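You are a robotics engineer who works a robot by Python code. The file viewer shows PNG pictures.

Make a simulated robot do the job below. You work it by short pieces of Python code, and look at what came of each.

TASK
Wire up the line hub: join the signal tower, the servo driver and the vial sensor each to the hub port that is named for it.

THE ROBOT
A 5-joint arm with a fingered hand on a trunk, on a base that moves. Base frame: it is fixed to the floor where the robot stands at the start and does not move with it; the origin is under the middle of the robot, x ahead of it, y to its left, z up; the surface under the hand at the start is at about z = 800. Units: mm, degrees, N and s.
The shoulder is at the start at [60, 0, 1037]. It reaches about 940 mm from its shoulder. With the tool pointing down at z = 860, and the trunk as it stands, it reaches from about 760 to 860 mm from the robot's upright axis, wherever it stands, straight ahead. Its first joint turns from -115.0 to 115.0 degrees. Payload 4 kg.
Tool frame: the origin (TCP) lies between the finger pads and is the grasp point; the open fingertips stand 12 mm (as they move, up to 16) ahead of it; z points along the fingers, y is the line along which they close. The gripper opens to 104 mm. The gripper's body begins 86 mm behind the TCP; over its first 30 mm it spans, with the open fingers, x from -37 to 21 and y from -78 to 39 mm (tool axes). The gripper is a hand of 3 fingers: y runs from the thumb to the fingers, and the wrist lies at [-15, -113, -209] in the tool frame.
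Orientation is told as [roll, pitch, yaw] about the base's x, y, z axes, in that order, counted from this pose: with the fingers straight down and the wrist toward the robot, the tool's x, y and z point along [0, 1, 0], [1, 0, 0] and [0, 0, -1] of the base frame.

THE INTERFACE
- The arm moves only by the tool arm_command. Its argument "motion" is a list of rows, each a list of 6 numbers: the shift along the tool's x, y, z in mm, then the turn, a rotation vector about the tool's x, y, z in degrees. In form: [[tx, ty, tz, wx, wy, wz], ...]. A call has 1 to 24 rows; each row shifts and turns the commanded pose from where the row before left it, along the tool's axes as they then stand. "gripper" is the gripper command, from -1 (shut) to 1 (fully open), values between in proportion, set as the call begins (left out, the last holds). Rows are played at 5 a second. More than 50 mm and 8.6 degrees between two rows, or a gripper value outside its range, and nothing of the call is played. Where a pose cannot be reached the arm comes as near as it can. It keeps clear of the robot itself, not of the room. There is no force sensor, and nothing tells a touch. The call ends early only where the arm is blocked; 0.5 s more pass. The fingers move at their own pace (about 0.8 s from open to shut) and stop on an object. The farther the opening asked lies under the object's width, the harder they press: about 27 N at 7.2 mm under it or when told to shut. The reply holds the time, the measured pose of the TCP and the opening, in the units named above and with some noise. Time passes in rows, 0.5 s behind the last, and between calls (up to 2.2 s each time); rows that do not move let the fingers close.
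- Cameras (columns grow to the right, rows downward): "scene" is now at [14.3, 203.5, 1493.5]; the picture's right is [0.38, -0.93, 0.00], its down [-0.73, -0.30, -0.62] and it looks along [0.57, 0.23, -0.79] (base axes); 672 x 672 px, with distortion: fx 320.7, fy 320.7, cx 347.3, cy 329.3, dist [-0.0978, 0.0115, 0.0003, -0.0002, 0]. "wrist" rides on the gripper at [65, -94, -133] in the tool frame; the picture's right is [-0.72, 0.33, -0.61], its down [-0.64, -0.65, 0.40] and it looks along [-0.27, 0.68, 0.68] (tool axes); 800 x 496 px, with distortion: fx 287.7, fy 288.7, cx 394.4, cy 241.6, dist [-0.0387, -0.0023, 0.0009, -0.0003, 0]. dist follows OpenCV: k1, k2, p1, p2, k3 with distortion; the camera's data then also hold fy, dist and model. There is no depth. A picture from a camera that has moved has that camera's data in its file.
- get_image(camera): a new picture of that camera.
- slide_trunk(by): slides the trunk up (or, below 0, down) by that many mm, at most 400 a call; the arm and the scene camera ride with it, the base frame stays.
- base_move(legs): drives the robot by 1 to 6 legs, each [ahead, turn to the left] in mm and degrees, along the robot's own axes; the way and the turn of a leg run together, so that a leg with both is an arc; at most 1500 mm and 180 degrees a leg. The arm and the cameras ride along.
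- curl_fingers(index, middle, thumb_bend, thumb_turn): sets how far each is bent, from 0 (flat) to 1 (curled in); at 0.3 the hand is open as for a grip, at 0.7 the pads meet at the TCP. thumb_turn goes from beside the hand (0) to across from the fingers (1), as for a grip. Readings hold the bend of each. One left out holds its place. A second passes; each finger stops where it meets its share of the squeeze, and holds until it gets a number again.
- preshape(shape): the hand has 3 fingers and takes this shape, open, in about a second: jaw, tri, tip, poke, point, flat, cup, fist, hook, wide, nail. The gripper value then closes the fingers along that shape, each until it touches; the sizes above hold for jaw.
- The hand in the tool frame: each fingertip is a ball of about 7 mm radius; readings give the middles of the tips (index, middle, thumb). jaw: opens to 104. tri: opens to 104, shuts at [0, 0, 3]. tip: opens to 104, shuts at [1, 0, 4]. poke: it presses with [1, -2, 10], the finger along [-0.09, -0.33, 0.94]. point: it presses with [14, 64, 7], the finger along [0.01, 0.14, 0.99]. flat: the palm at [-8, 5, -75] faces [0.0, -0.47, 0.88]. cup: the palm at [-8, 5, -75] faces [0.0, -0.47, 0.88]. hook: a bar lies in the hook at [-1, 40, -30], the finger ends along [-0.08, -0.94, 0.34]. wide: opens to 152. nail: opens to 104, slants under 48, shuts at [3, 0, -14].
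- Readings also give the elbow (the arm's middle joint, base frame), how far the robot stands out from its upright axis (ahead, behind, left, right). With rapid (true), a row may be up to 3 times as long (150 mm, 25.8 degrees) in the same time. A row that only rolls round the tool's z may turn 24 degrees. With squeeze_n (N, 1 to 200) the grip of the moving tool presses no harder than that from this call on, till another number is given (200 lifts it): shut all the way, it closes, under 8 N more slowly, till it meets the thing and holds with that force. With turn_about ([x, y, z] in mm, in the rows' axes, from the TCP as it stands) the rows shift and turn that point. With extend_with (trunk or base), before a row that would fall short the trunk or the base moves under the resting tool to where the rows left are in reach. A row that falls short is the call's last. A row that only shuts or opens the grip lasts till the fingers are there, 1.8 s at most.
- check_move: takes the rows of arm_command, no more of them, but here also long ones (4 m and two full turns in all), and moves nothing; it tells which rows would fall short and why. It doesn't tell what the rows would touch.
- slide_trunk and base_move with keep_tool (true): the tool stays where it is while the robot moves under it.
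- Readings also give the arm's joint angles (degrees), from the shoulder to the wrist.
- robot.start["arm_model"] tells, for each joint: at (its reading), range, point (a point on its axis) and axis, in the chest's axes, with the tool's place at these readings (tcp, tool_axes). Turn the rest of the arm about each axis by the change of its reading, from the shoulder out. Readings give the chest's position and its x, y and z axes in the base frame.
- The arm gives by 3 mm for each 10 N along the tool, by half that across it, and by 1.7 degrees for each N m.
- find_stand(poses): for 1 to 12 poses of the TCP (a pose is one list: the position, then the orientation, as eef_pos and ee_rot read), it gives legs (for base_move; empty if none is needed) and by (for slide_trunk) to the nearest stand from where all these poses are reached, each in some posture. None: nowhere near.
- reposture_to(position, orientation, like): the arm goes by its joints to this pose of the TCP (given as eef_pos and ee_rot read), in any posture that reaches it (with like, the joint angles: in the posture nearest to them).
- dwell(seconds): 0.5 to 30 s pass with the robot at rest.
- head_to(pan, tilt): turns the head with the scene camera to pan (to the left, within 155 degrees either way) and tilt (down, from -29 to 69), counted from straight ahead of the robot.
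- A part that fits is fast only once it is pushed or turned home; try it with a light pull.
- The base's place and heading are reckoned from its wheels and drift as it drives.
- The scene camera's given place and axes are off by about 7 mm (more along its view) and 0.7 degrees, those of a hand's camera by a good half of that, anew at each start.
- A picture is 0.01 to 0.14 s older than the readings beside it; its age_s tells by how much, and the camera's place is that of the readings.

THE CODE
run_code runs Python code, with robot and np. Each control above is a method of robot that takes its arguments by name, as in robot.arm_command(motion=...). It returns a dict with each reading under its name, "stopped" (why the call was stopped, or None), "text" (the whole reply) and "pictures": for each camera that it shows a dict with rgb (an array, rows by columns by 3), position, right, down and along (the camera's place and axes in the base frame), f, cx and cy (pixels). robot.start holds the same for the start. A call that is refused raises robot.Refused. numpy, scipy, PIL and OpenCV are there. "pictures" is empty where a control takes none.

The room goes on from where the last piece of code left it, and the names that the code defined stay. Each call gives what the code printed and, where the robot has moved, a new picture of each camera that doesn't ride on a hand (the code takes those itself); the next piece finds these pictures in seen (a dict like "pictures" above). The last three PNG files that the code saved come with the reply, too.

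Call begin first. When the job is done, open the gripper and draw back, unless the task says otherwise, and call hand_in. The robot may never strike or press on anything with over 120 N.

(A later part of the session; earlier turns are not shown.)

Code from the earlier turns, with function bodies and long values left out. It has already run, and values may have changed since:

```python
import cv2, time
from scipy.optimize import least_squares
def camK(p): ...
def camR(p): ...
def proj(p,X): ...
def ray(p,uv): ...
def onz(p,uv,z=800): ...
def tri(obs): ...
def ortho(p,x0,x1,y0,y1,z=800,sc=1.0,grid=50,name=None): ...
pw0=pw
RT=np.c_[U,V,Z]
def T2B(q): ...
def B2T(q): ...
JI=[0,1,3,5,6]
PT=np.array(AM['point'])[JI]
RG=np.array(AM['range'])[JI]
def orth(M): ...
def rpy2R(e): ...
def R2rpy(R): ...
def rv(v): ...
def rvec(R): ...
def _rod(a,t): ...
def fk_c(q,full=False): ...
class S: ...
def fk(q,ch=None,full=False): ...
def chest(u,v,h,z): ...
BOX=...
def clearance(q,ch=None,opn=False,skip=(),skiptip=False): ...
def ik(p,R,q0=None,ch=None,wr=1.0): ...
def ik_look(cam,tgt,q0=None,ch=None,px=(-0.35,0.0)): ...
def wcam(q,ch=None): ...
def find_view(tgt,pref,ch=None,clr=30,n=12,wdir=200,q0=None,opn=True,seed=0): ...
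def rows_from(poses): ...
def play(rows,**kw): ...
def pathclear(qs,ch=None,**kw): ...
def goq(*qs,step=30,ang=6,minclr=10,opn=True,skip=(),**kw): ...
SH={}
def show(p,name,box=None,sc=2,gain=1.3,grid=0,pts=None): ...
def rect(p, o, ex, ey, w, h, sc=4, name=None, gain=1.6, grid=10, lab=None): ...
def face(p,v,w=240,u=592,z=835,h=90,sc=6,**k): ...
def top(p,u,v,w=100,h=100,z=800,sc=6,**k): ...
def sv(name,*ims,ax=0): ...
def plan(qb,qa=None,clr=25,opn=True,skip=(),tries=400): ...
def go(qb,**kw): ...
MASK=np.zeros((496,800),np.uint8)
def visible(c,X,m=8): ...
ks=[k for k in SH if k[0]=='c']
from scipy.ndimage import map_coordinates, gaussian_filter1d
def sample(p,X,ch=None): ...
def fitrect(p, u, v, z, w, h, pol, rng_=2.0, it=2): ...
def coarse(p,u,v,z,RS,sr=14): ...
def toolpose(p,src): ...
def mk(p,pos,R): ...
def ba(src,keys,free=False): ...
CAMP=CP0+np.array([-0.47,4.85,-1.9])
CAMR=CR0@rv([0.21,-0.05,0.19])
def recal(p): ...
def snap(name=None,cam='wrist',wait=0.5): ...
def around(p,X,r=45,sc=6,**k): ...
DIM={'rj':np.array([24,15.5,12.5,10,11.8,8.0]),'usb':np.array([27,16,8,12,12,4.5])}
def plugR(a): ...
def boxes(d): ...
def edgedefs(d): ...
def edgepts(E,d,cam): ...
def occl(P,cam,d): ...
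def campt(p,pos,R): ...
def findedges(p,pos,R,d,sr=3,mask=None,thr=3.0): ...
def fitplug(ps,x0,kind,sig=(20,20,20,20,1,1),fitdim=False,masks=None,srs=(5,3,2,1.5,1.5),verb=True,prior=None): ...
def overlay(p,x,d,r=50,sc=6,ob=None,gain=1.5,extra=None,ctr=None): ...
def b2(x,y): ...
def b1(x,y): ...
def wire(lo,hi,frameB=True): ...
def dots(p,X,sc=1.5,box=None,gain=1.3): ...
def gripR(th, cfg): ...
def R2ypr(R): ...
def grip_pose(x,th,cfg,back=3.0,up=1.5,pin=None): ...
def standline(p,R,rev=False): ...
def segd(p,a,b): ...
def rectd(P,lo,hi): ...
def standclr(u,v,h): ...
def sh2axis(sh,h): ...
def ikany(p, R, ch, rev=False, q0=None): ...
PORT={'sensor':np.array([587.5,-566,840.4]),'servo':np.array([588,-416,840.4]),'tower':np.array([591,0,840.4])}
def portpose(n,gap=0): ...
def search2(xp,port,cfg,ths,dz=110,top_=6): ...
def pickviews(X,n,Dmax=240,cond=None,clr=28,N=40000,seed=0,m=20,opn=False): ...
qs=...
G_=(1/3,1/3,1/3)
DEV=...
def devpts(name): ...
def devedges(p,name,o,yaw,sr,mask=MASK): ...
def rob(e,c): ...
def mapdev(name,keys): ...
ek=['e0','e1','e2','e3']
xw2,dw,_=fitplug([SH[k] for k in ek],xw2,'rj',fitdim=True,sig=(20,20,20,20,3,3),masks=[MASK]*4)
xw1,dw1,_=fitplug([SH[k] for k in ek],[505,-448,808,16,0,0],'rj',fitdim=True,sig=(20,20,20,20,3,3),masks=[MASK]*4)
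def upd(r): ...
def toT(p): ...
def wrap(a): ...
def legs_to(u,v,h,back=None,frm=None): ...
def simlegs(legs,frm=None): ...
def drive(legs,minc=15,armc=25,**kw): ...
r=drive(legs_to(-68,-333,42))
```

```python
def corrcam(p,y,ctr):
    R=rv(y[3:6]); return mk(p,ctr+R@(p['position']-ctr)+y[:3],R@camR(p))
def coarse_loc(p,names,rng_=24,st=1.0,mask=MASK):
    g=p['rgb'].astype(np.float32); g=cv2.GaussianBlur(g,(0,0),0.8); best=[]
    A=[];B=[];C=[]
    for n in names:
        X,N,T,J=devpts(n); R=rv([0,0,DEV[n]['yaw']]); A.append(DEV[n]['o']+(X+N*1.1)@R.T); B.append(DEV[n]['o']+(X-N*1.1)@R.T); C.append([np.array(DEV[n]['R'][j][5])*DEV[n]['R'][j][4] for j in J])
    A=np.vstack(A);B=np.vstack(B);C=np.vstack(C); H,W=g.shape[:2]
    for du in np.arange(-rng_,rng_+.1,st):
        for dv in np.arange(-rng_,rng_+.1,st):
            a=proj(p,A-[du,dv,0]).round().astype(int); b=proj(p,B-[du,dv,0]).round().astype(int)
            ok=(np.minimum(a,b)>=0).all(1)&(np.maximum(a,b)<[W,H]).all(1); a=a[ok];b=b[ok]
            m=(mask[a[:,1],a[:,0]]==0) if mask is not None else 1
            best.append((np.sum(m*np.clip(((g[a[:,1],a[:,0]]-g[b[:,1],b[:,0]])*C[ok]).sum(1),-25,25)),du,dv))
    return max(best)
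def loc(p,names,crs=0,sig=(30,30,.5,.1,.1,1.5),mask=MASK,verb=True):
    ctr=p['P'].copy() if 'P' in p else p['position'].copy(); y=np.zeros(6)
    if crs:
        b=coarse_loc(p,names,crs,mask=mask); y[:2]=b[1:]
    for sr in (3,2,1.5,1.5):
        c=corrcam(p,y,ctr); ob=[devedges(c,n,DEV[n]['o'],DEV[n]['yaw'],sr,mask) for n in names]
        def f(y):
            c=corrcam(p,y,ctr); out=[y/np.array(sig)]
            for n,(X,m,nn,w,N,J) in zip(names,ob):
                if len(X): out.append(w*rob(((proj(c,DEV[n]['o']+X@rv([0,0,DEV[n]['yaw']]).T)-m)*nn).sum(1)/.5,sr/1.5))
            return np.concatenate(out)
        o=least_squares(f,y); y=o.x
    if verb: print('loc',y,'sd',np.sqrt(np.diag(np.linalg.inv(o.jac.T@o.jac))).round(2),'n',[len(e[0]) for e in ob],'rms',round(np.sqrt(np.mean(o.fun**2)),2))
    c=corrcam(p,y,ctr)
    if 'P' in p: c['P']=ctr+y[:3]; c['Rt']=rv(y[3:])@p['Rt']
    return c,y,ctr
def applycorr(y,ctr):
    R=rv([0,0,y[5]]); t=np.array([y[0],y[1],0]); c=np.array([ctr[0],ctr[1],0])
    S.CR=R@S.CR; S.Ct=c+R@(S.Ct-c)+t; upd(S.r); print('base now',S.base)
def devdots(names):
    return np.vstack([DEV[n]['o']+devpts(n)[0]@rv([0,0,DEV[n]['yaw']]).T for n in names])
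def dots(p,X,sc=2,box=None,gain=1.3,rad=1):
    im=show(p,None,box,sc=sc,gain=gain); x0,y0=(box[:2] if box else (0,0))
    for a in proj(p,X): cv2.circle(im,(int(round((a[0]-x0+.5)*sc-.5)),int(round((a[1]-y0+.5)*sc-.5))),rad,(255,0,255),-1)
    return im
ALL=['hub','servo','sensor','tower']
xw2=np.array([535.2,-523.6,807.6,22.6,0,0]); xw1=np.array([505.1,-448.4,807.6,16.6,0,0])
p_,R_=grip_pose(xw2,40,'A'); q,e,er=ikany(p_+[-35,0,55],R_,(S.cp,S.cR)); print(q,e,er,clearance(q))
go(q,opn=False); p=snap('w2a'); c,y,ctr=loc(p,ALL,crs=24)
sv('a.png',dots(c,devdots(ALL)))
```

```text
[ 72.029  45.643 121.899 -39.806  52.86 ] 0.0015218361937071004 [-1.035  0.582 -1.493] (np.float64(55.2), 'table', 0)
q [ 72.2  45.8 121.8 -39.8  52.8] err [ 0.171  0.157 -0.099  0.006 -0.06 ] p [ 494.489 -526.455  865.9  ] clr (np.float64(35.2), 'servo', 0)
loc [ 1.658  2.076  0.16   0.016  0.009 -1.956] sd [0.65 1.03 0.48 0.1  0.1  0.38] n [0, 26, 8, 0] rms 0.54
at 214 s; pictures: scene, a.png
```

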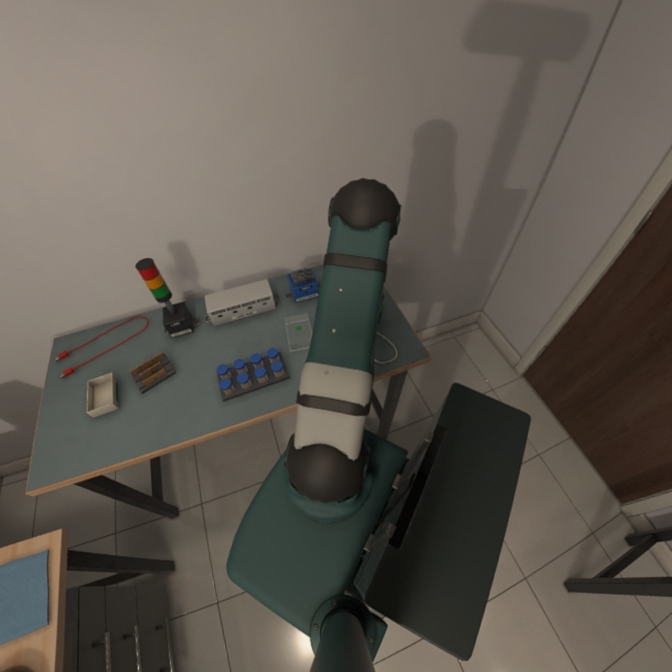

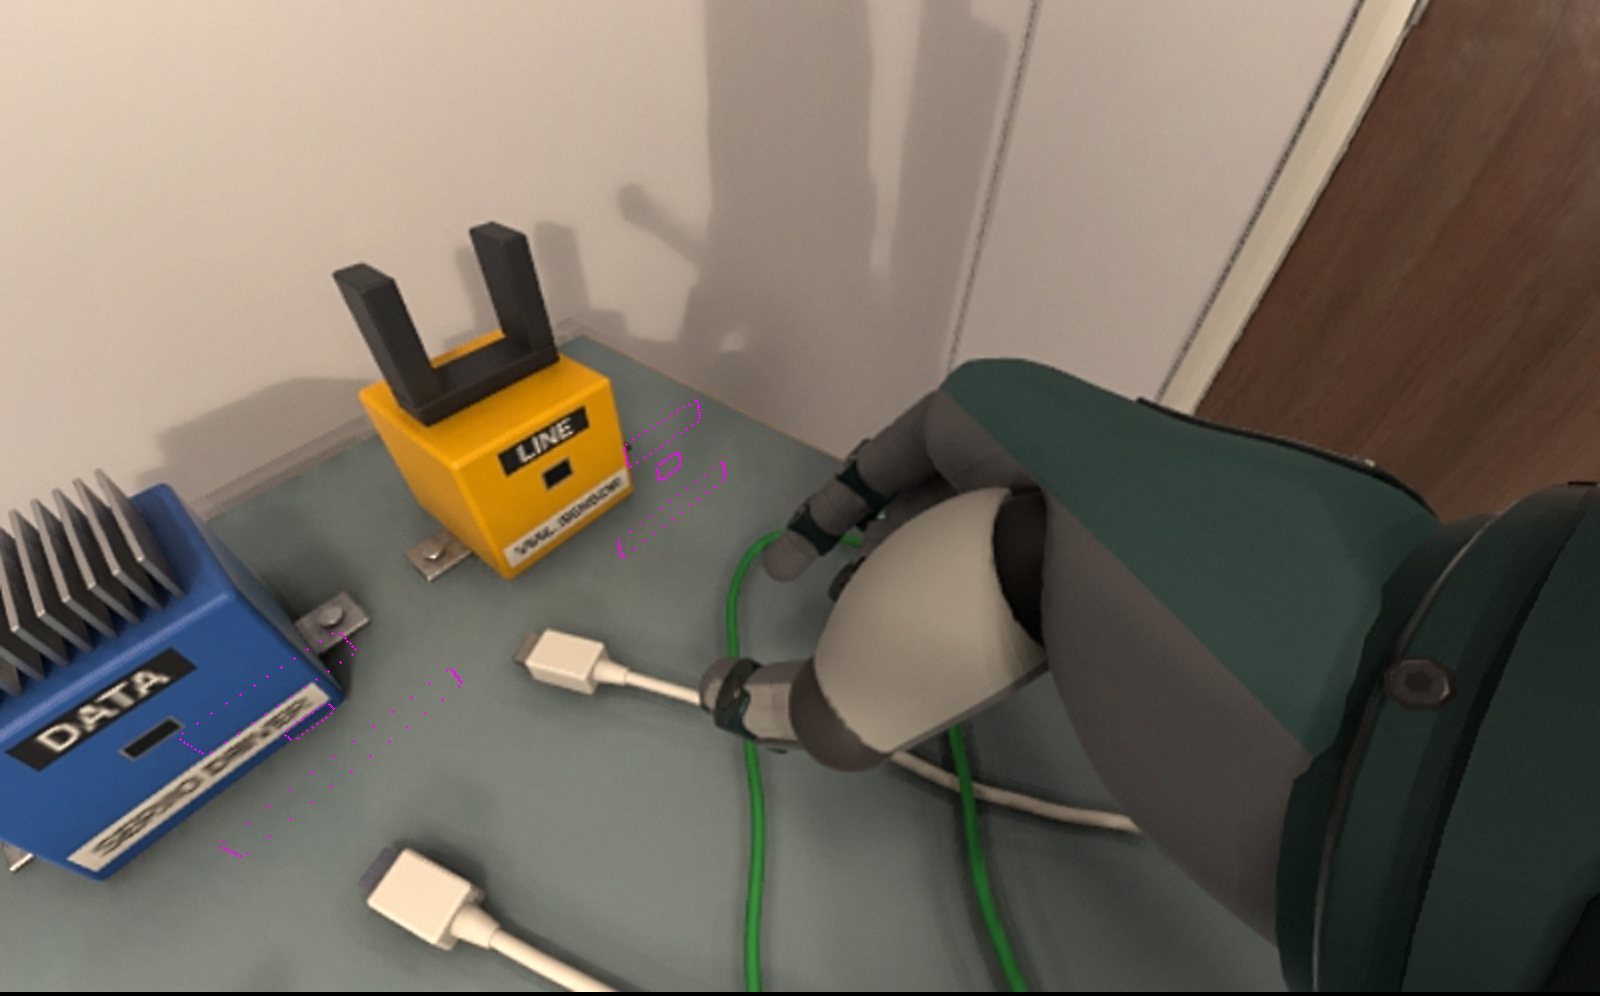

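```python
def loc_pts(p,uvs,Xs):
    Xs=np.array(Xs,float); A=np.array([onz(p,[uv],X[2])[0] for uv,X in zip(uvs,Xs)]); ctr=p['P'] if 'P' in p else p['position']
    o=least_squares(lambda y:((A-ctr)@rv([0,0,y[2]]).T+ctr+[y[0],y[1],0]-Xs)[:,:2].ravel(),np.zeros(3)); print(o.x,o.fun)
    return np.array([o.x[0],o.x[1],0,0,0,o.x[2]]),ctr.copy()
def fix(p,y,ctr):
    # move the world correction and the picture with it
    applycorr(y,ctr); y2=np.array([y[0],y[1],0,0,0,y[5]]); c=corrcam(p,y2,ctr)
    if 'P' in p: c['P']=ctr+rv(y2[3:])@(p['P']-ctr)+y2[:3]; c['Rt']=rv(y2[3:])@p['Rt']
    return c
y,ctr=loc_pts(p,[(278.5,236.5),(76,368.5)],[PORT['sensor'],PORT['servo']])
p=fix(p,y,ctr); c,y,ctr=loc(p,ALL,crs=4); p=fix(p,y,ctr)
print(S.p,clearance(S.q))
sv('a.png',dots(c,devdots(ALL),box=(0,150,450,450),sc=3))
ps=snap(cam='scene'); sv('b.png',dots(ps,devdots(ALL),box=(130,240,370,360),sc=6))
```

```text
[-31.662 -30.813  -2.69 ] [-0.     0.026  0.    -0.026]
base now [ -78.115 -328.551   39.996]
loc [ 0.121 -0.25  -0.117  0.035  0.042  0.028] sd [0.14 0.21 0.19 0.06 0.08 0.07] n [0, 99, 106, 0] rms 0.32
base now [ -78.104 -329.063   40.023]
[ 463.418 -556.75   866.8  ] (np.float64(54.0), 'table', 0)
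at 214 s; pictures: scene, a.png, b.png
```

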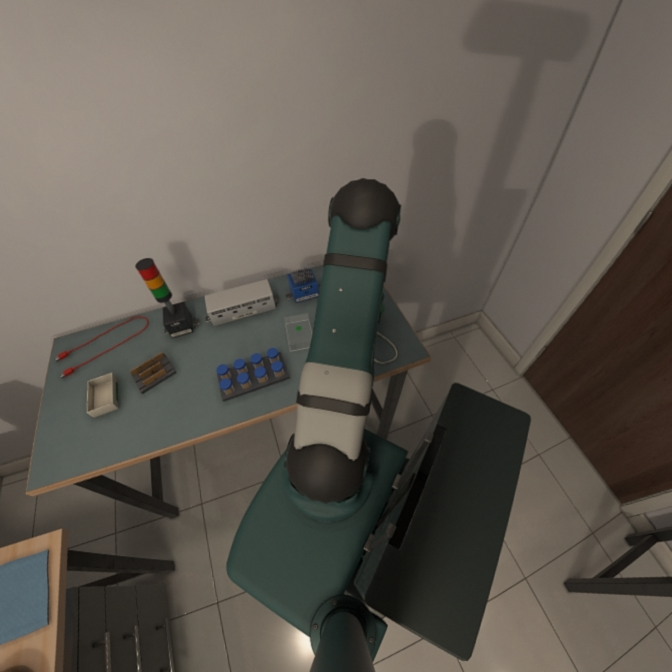

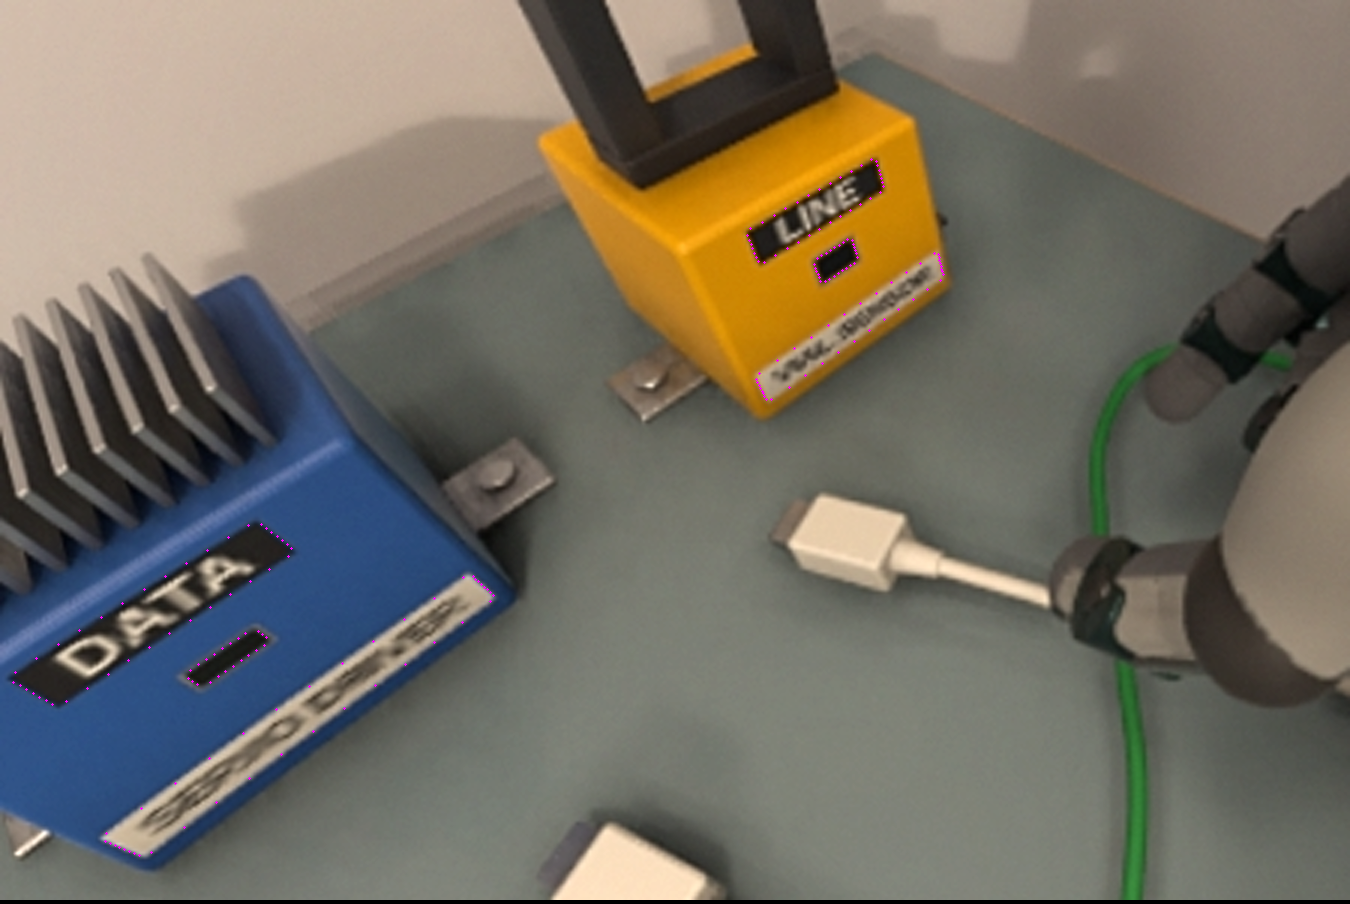

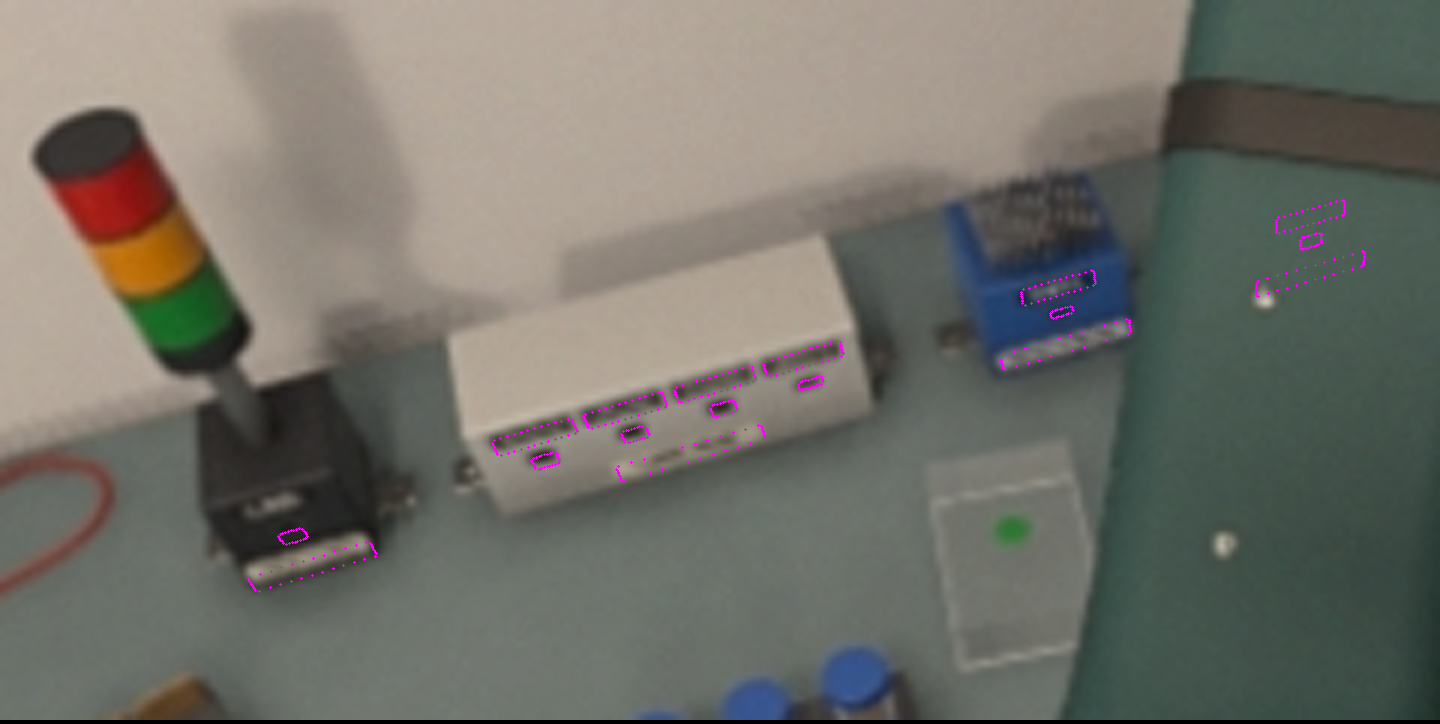

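```python
def ikw(p,R,q0,W=None):
    def f(q):
        pp,RR=fk(q); e=rvec(RR@R.T); return np.r_[(pp-p)*10,e if W is None else W@e]
    o=least_squares(f,np.clip(q0,RG[:,0]+.01,RG[:,1]-.01),bounds=(RG[:,0],RG[:,1]))
    pp,RR=fk(o.x); return o.x,np.linalg.norm(pp-p),rvec(RR@R.T)
def mvrel(*ds,R=None,step=8,ang=3,minclr=-100,W=None,verb=True,**kw):
    # straight pieces; ds are offsets from the present place; R: wanted orientation (model frame)
    q=S.q.astype(float).copy(); p0,Ra=fk(q); Rg=Ra if R is None else R; poses=[(p0,Ra)]; pts=[np.zeros(3)]+[np.array(d,float) for d in ds]
    Ls=[np.linalg.norm(b-a) for a,b in zip(pts[:-1],pts[1:])]; tot=sum(Ls)+1e-9; A=rvec(Rg@Ra.T); done=0; cmin=(1e9,)
    for a,b,L in zip(pts[:-1],pts[1:],Ls):
        n=int(max(np.ceil(L/step),np.ceil(np.linalg.norm(A)*(L+1e-9)/tot/ang),1))
        for k in range(1,n+1):
            t=(done+L*k/n+1e-9)/tot; q,e,er=ikw(p0+a+(b-a)*k/n,rv(A*t)@Ra,q,W)
            if e>0.3: raise Exception('unreachable %s'%e)
            poses.append(fk(q)); c=clearance(q,skiptip=True)
            if c[0]<cmin[0]: cmin=c
        done+=L
    if cmin[0]<minclr: raise Exception('clearance %s'%(cmin,))
    r=play(rows_from(poses),**kw)
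    if verb: print('mv',pts[-1],'rot err',er.round(1),'clr',cmin,'p',S.p,'gap',r['finger_gap'])
    return r
def Pest(): 
    a,Ra=fk(S.q); return (a+S.p)/2,orth(Ra+S.R)
def mvto(p,R,via=(),frm=None,**kw):
    P,Rr=Pest() if frm is None else (frm['P'],frm['Rt'])
    Rm=fk(S.q)[1]
    return mvrel(*[np.array(v)-P for v in via],np.array(p)-P,R=R@Rr.T@Rm,**kw)
def besttheta(x,cfg,lo=20,hi=62,rev=False,**kw):
    sh=(S.cp+S.cR@PT[1])[:2]
    def f(th):
        w,a=standline(*grip_pose(x,th,cfg,**kw),rev); d=w-sh; return abs(wrap(np.degrees(np.arctan2(a[1],a[0])-np.arctan2(d[1],d[0]))))
    ths=np.arange(lo,hi+.01,.25); e=[f(t) for t in ths]; return ths[int(np.argmin(e))],min(e)
x_,_,_=fitplug([c],xw2,'rj',sig=(5,5,.3,5,.3,.3),masks=[MASK])
th,e=besttheta(xw2,'A'); print(th,e)
pg,Rg=grip_pose(xw2,th,'A',back=3,up=2.8)
mvto(pg+[-8,-3,22],Rg,step=15,minclr=15)
p=snap('w2b'); c,y,ctr=loc(p,ALL,crs=3)
x_,_,_=fitplug([c],xw2,'rj',sig=(5,5,.3,5,.3,.3),masks=[MASK])
print(c['P'],pg+[-8,-3,22],rvec(c['Rt']@Rg.T))
sv('a.png',overlay(c,x_,DIM['rj'],r=90,sc=5,extra=np.vstack([devdots(ALL),c['P']+p['tips']@c['Rt'].T])))
```

```text
plug [ 535.305 -523.515  807.431   22.808    0.144   -0.144] sd [0.206 0.072 0.279 0.348 0.283 0.284]  n [135] rms 0.56
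41.25 0.007279659606552968
mv [ 58.995  28.432 -31.045] rot err [-0.2  0.1 -0.4] clr (np.float64(44.6), 'table', 6) p [ 522.967 -527.697  836.4  ] gap 31.6
loc [-0.25  -0.124 -0.088  0.023  0.064 -0.019] sd [0.08 0.1  0.11 0.05 0.07 0.05] n [0, 100, 106, 0] rms 0.33
plug [ 535.488 -523.713  807.607   16.883   -0.091   -0.005] sd [0.228 0.229 0.3   0.843 0.297 0.296]  n [51] rms 0.61
[ 522.817 -528.04   835.751] [ 522.724 -528.68   835.361] [-0.11   0.103 -0.49 ]
at 216 s; pictures: scene, a.png
```

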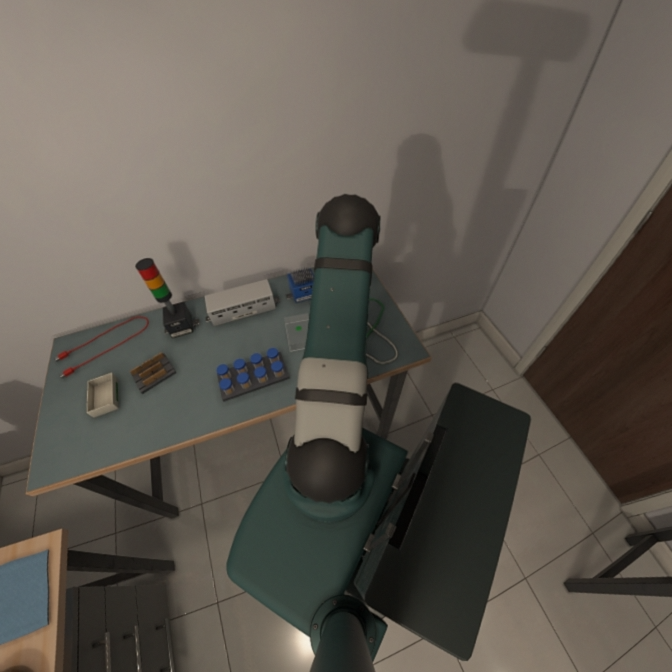

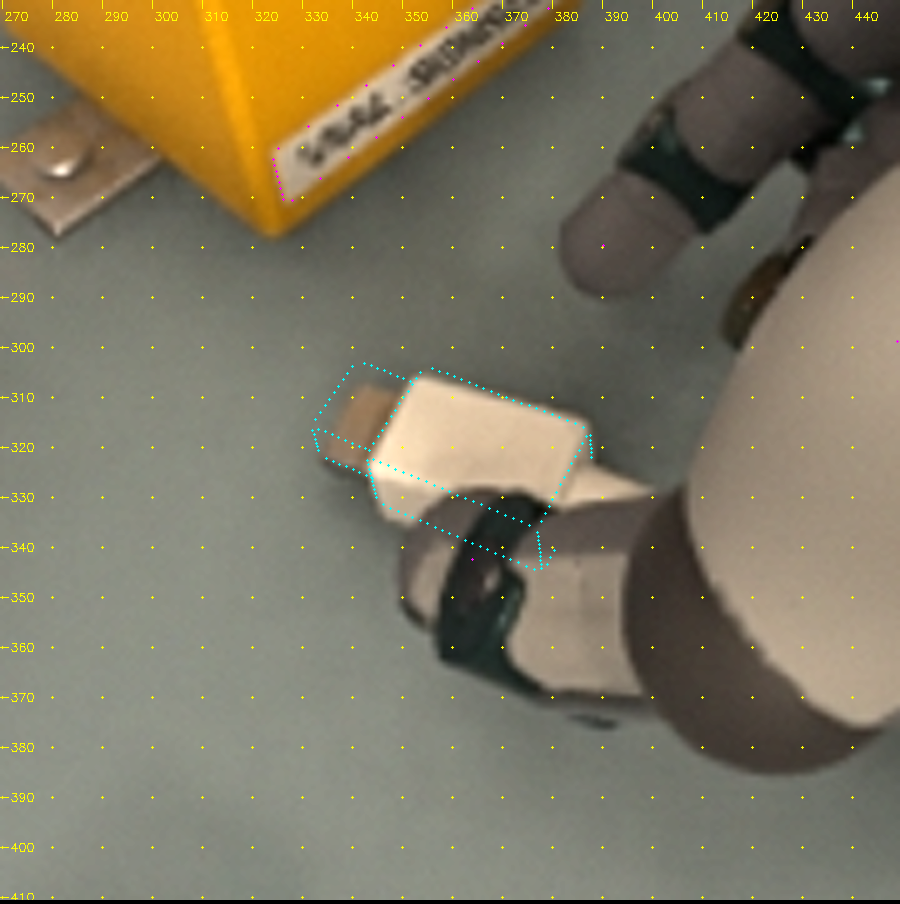

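```python
q_pre=S.q.copy()
tgt=[524,-443,808]
cands=[]
for pref in ([-0.2,-0.9,-0.6],[-0.25,0.0,-1],[0.1,0.8,-0.8]):
    o=find_view(tgt,pref,n=8,clr=25,wdir=250,opn=False)
    c_,q=o[0]; print(round(c_),q,fk(q)[0],wcam(q)['position'],clearance(q),proj(wcam(q),tgt)); cands.append(q)
```

```text
381 [ 59.635  48.599 105.771 -16.353  10.564] [ 540.196 -471.844  842.596] [ 474.136 -383.401  976.54 ] (np.float64(25.0), 'sensor', 6) [[313.095 348.748]]
174 [61.615 64.849 65.456 74.032 37.572] [ 448.324 -444.624  849.017] [ 566.11  -443.035  976.497] (np.float64(25.0), 'table', 6) [[337.127 164.459]]
213 [ 61.237  63.813  71.05   83.882 116.444] [ 418.942 -438.747  836.921] [ 538.022 -524.835  929.311] (np.float64(25.0), 'sensor', 13) [[146.35 380.14]]
at 216 s; pictures: none, as the robot has not moved
```

```python
mvrel([-25,0,50],step=20)
go([63,62,66,75,37.6],opn=False); p=snap('w1top')
sv('a.png',around(p,[512,-446,808],r=50,sc=8),around(p,[542,-521,808],r=50,sc=8),ax=1)
sv('b.png',top(p,512,-446,60,60,z=811,sc=10,grid=5),top(p,542,-521,60,60,z=811,sc=10,grid=5),ax=1)
sv('c.png',top(SH['r1'],643,392,60,60,z=811,sc=10,grid=5),top(SH['g1'],280,-467,60,60,z=808,sc=10,grid=5),ax=1)
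print(p['position'])
```

```text
mv [-25.   0.  50.] rot err [-0.5  0.3 -0.7] clr (np.float64(61.9), 'table', 6) p [ 498.46  -528.484  885.4  ] gap 31.6
q [63.  61.8 66.2 75.1 37.4] err [ 0.  -0.2  0.2  0.1 -0.2] p [ 449.991 -457.927  876.   ] clr (np.float64(38.6), 'table', 0)
[ 565.539 -458.399 1005.963]
at 221 s; pictures: scene, a.png, b.png, c.png
```

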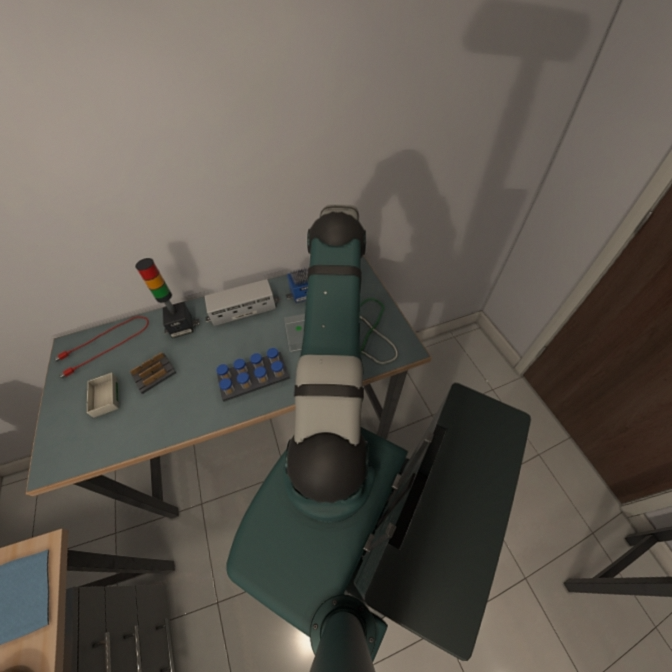

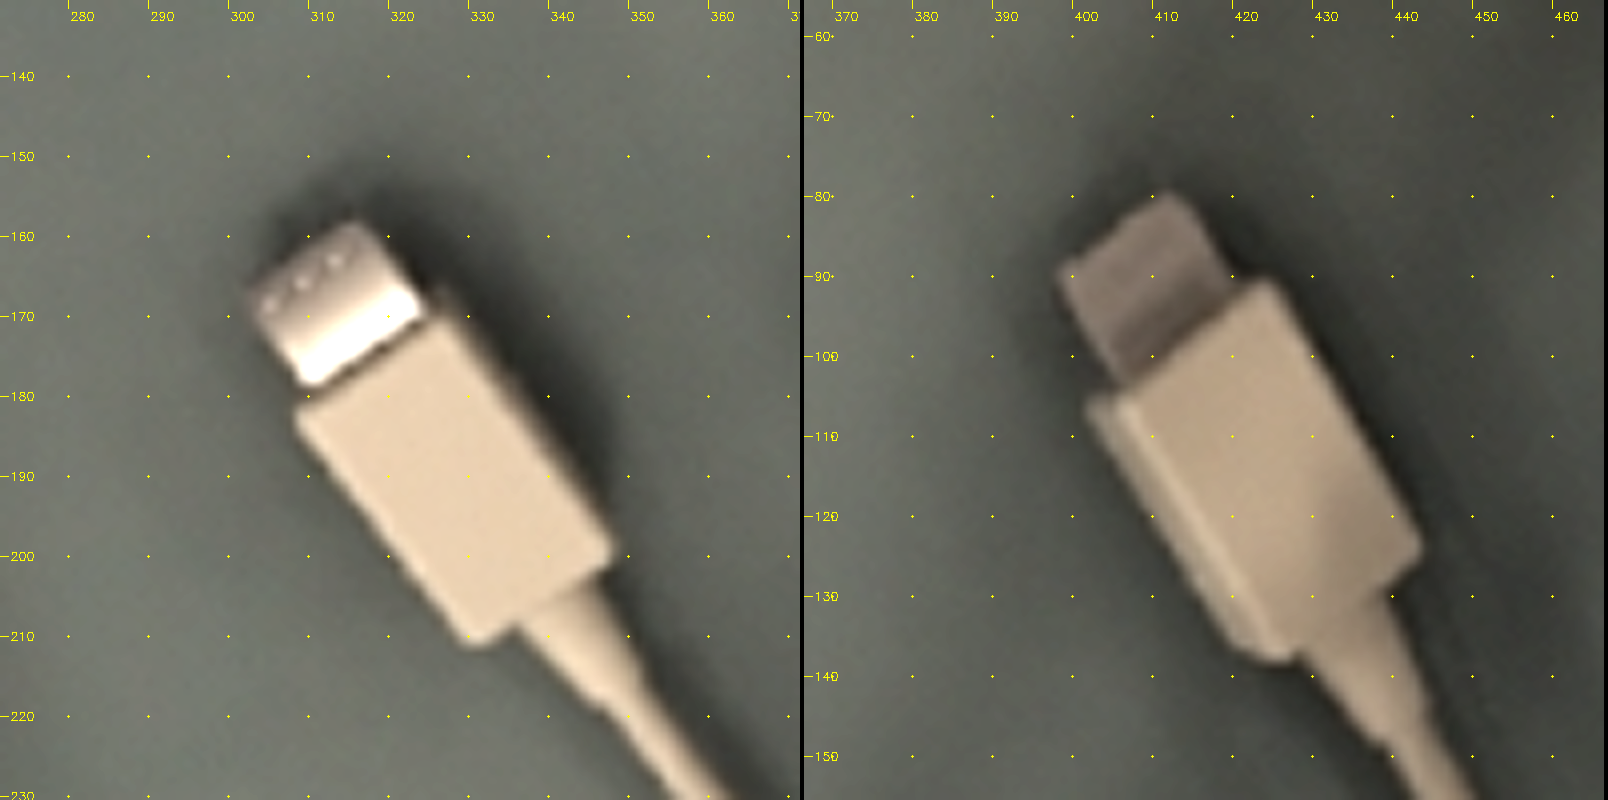

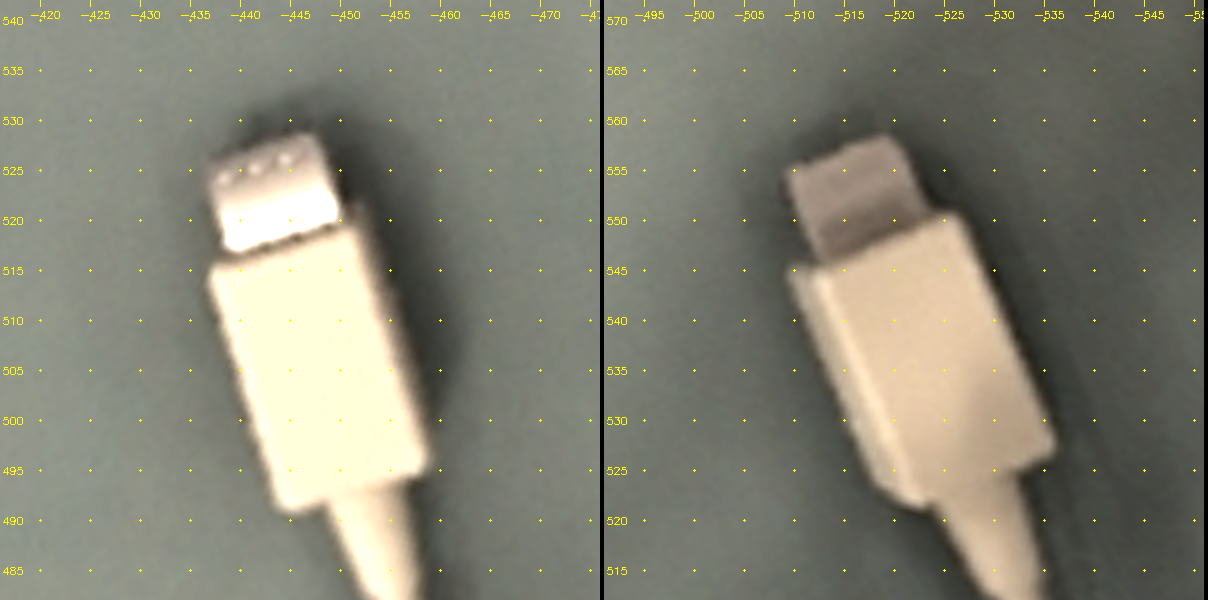

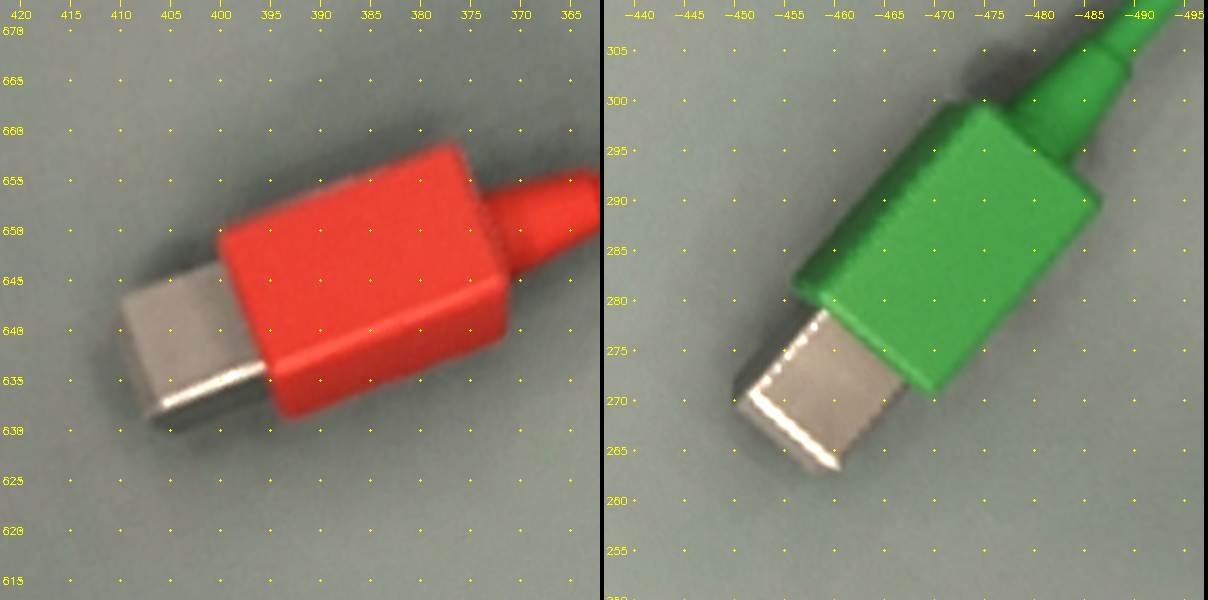

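```python
DIM['w']=np.array([25.4,15.7,12.0,8.6,11.7,7.8]); DIM['r']=np.array([25.4,15.7,12.0,12,11.8,7.8])
def handmask(p,extra=2):
    m=np.zeros((496,800),np.uint8); t=p['tips']; cam=dict(pw0); cam['position']=CAMP; cam['right'],cam['down'],cam['along']=CAMR.T
    def ball(X,r):
        uv=proj(cam,X)[0]; d=(np.array(X)-CAMP)@CAMR[:,2]; cv2.circle(m,(int(round(uv[0])),int(round(uv[1]))),int(round(r*288/d+extra)),1,-1)
    for s_ in np.linspace(0,1,8):
        ball(t[2]+s_*np.array([0,-9,-22]),8.3+2*s_); ball(t[2]+np.array([0,-9,-22])+s_*np.array([0,-8,-32]),9.5+2*s_)
    cv2.fillPoly(m,[np.array([(407,330),(410,300),(425,272),(440,230),(470,170),(520,170),(720,235),(800,232),(800,496),(630,496),(540,390),(430,388),(398,365)])],1)
    return m
W=['e0','e2','e3','w1top']
ims=[]
for x in (xw1,xw2):
    xx,dd,_=fitplug([SH[k] for k in W],x,'w',sig=(3,3,1,3,.5,.5))
    ims.append(np.hstack([overlay(SH[k],xx,dd,r=36,sc=5.4,gain=2) for k in W]))
sv('a.png',*ims)
pp=SH['w2b']; m=handmask(pp); im=pp['rgb'].copy(); im[m>0]=im[m>0]*0.7+[70,0,0]; show(dict(rgb=im),'b.png',(300,230,480,410),sc=4);
```

```text
plug [ 504.809 -448.298  807.347   16.981    0.567    0.183] sd [0.043 0.025 0.053 0.155 0.274 0.277]  n [112, 96, 111, 101] rms 0.83
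plug [ 535.617 -523.84   807.136   23.023    0.745    0.25 ] sd [0.043 0.041 0.061 0.234 0.308 0.346]  n [133, 120, 119, 93] rms 0.73
at 221 s; pictures: a.png, b.png
```

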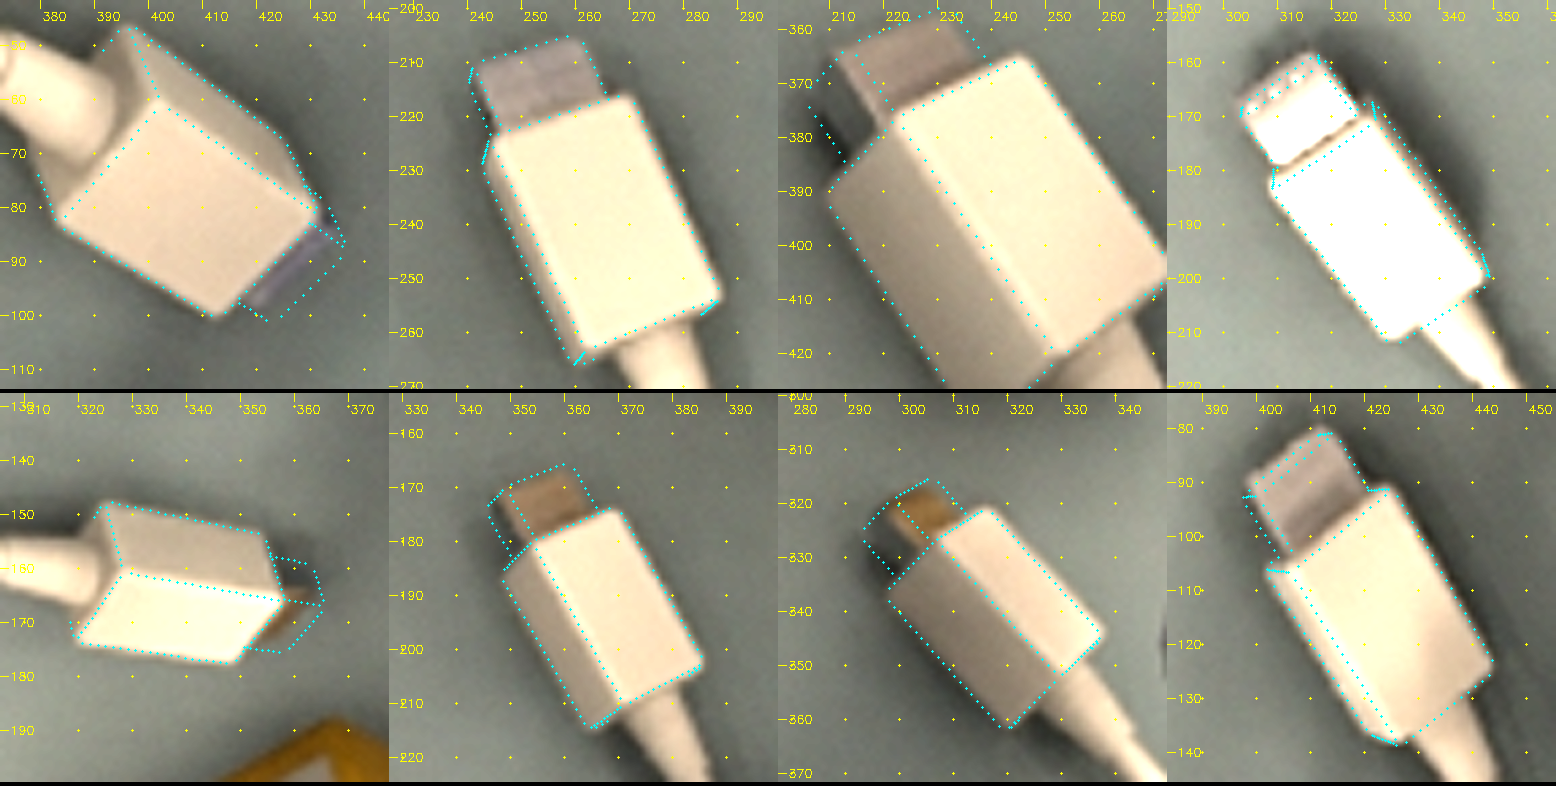

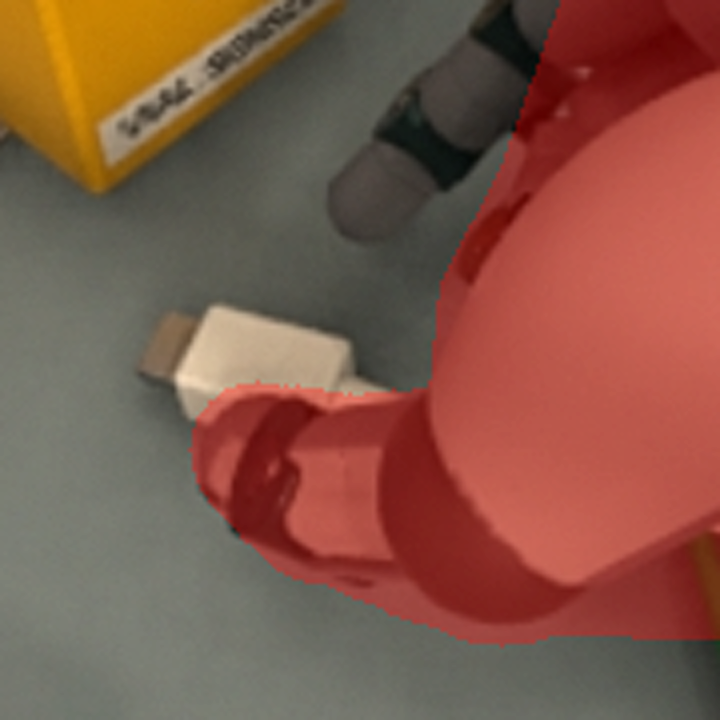

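```python
DIM['w']=np.array([25.4,15.7,12.0,10,11.9,4.5])
ims=[]
for x in (xw1,xw2):
    xx,dd,_=fitplug([SH[k] for k in W],x,'w',sig=(3,3,1,3,.5,.5),fitdim=True)
    ims.append(np.hstack([overlay(SH[k],xx,dd,r=36,sc=5.4,gain=1.5) for k in W]))
sv('a.png',*ims)
qs=pickviews([[345,-415,806],[325,-395,806],[290,-475,806],[268,-455,806]],4,Dmax=200,N=60000,clr=25)
for i,q in enumerate(qs): go(q,opn=False); snap('gg%d'%i)
gk=['gg%d'%i for i in range(4)]
sv('b.png',*[np.hstack([cv2.resize(around(SH[k],X,r=55,sc=3.5),(385,385)) for k in gk]) for X in([338,-410,806],[280,-467,806])])
```

```text
plug [ 505.154 -448.336  807.153   16.588    0.696   -0.857] sd [0.046 0.026 0.051 0.152 0.264 0.281] ('dim', array([25.413, 16.032, 11.763,  8.262, 10.664,  6.89 ])) n [99, 100, 117, 91] rms 0.74
plug [ 535.633 -523.729  807.269   23.36     0.355   -0.195] sd [0.048 0.045 0.066 0.275 0.322 0.327] ('dim', array([25.311, 16.108, 11.749, 10.103, 11.368, -1.655])) n [121, 109, 117, 92] rms 0.69
33 [(array([ 259., -469.,  969.]), 173), (array([ 195., -453.,  871.]), 131), (array([ 268., -358.,  966.]), 181), (array([ 349., -467.,  993.]), 194)]
q [  61.8   35.8  130.6  -18.1 -115.9] err [-0.018  0.014  0.047 -0.211 -0.295] p [ 392.887 -501.584  864.9  ] clr (np.float64(42.0), 'table', 4)
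q [  67.6   52.2  140.5  -72.5 -100.4] err [ 0.035  0.122 -0.115  0.051 -0.1  ] p [ 348.068 -530.659  844.8  ] clr (np.float64(27.6), 'table', 4)
q [ 59.2  33.1 135.7 -25.1 -47.3] err [-0.036  0.123 -0.001 -0.181 -0.047] p [ 371.258 -447.842  859.3  ] clr (np.float64(25.9), 'table', 4)
q [ 75.3  39.2 117.5   4.3  -5. ] err [-0.053 -0.206  0.233  0.152  0.195] p [ 349.141 -546.091  841.2  ] clr (np.float64(27.1), 'table', 0)
at 237 s; pictures: scene, a.png, b.png
```

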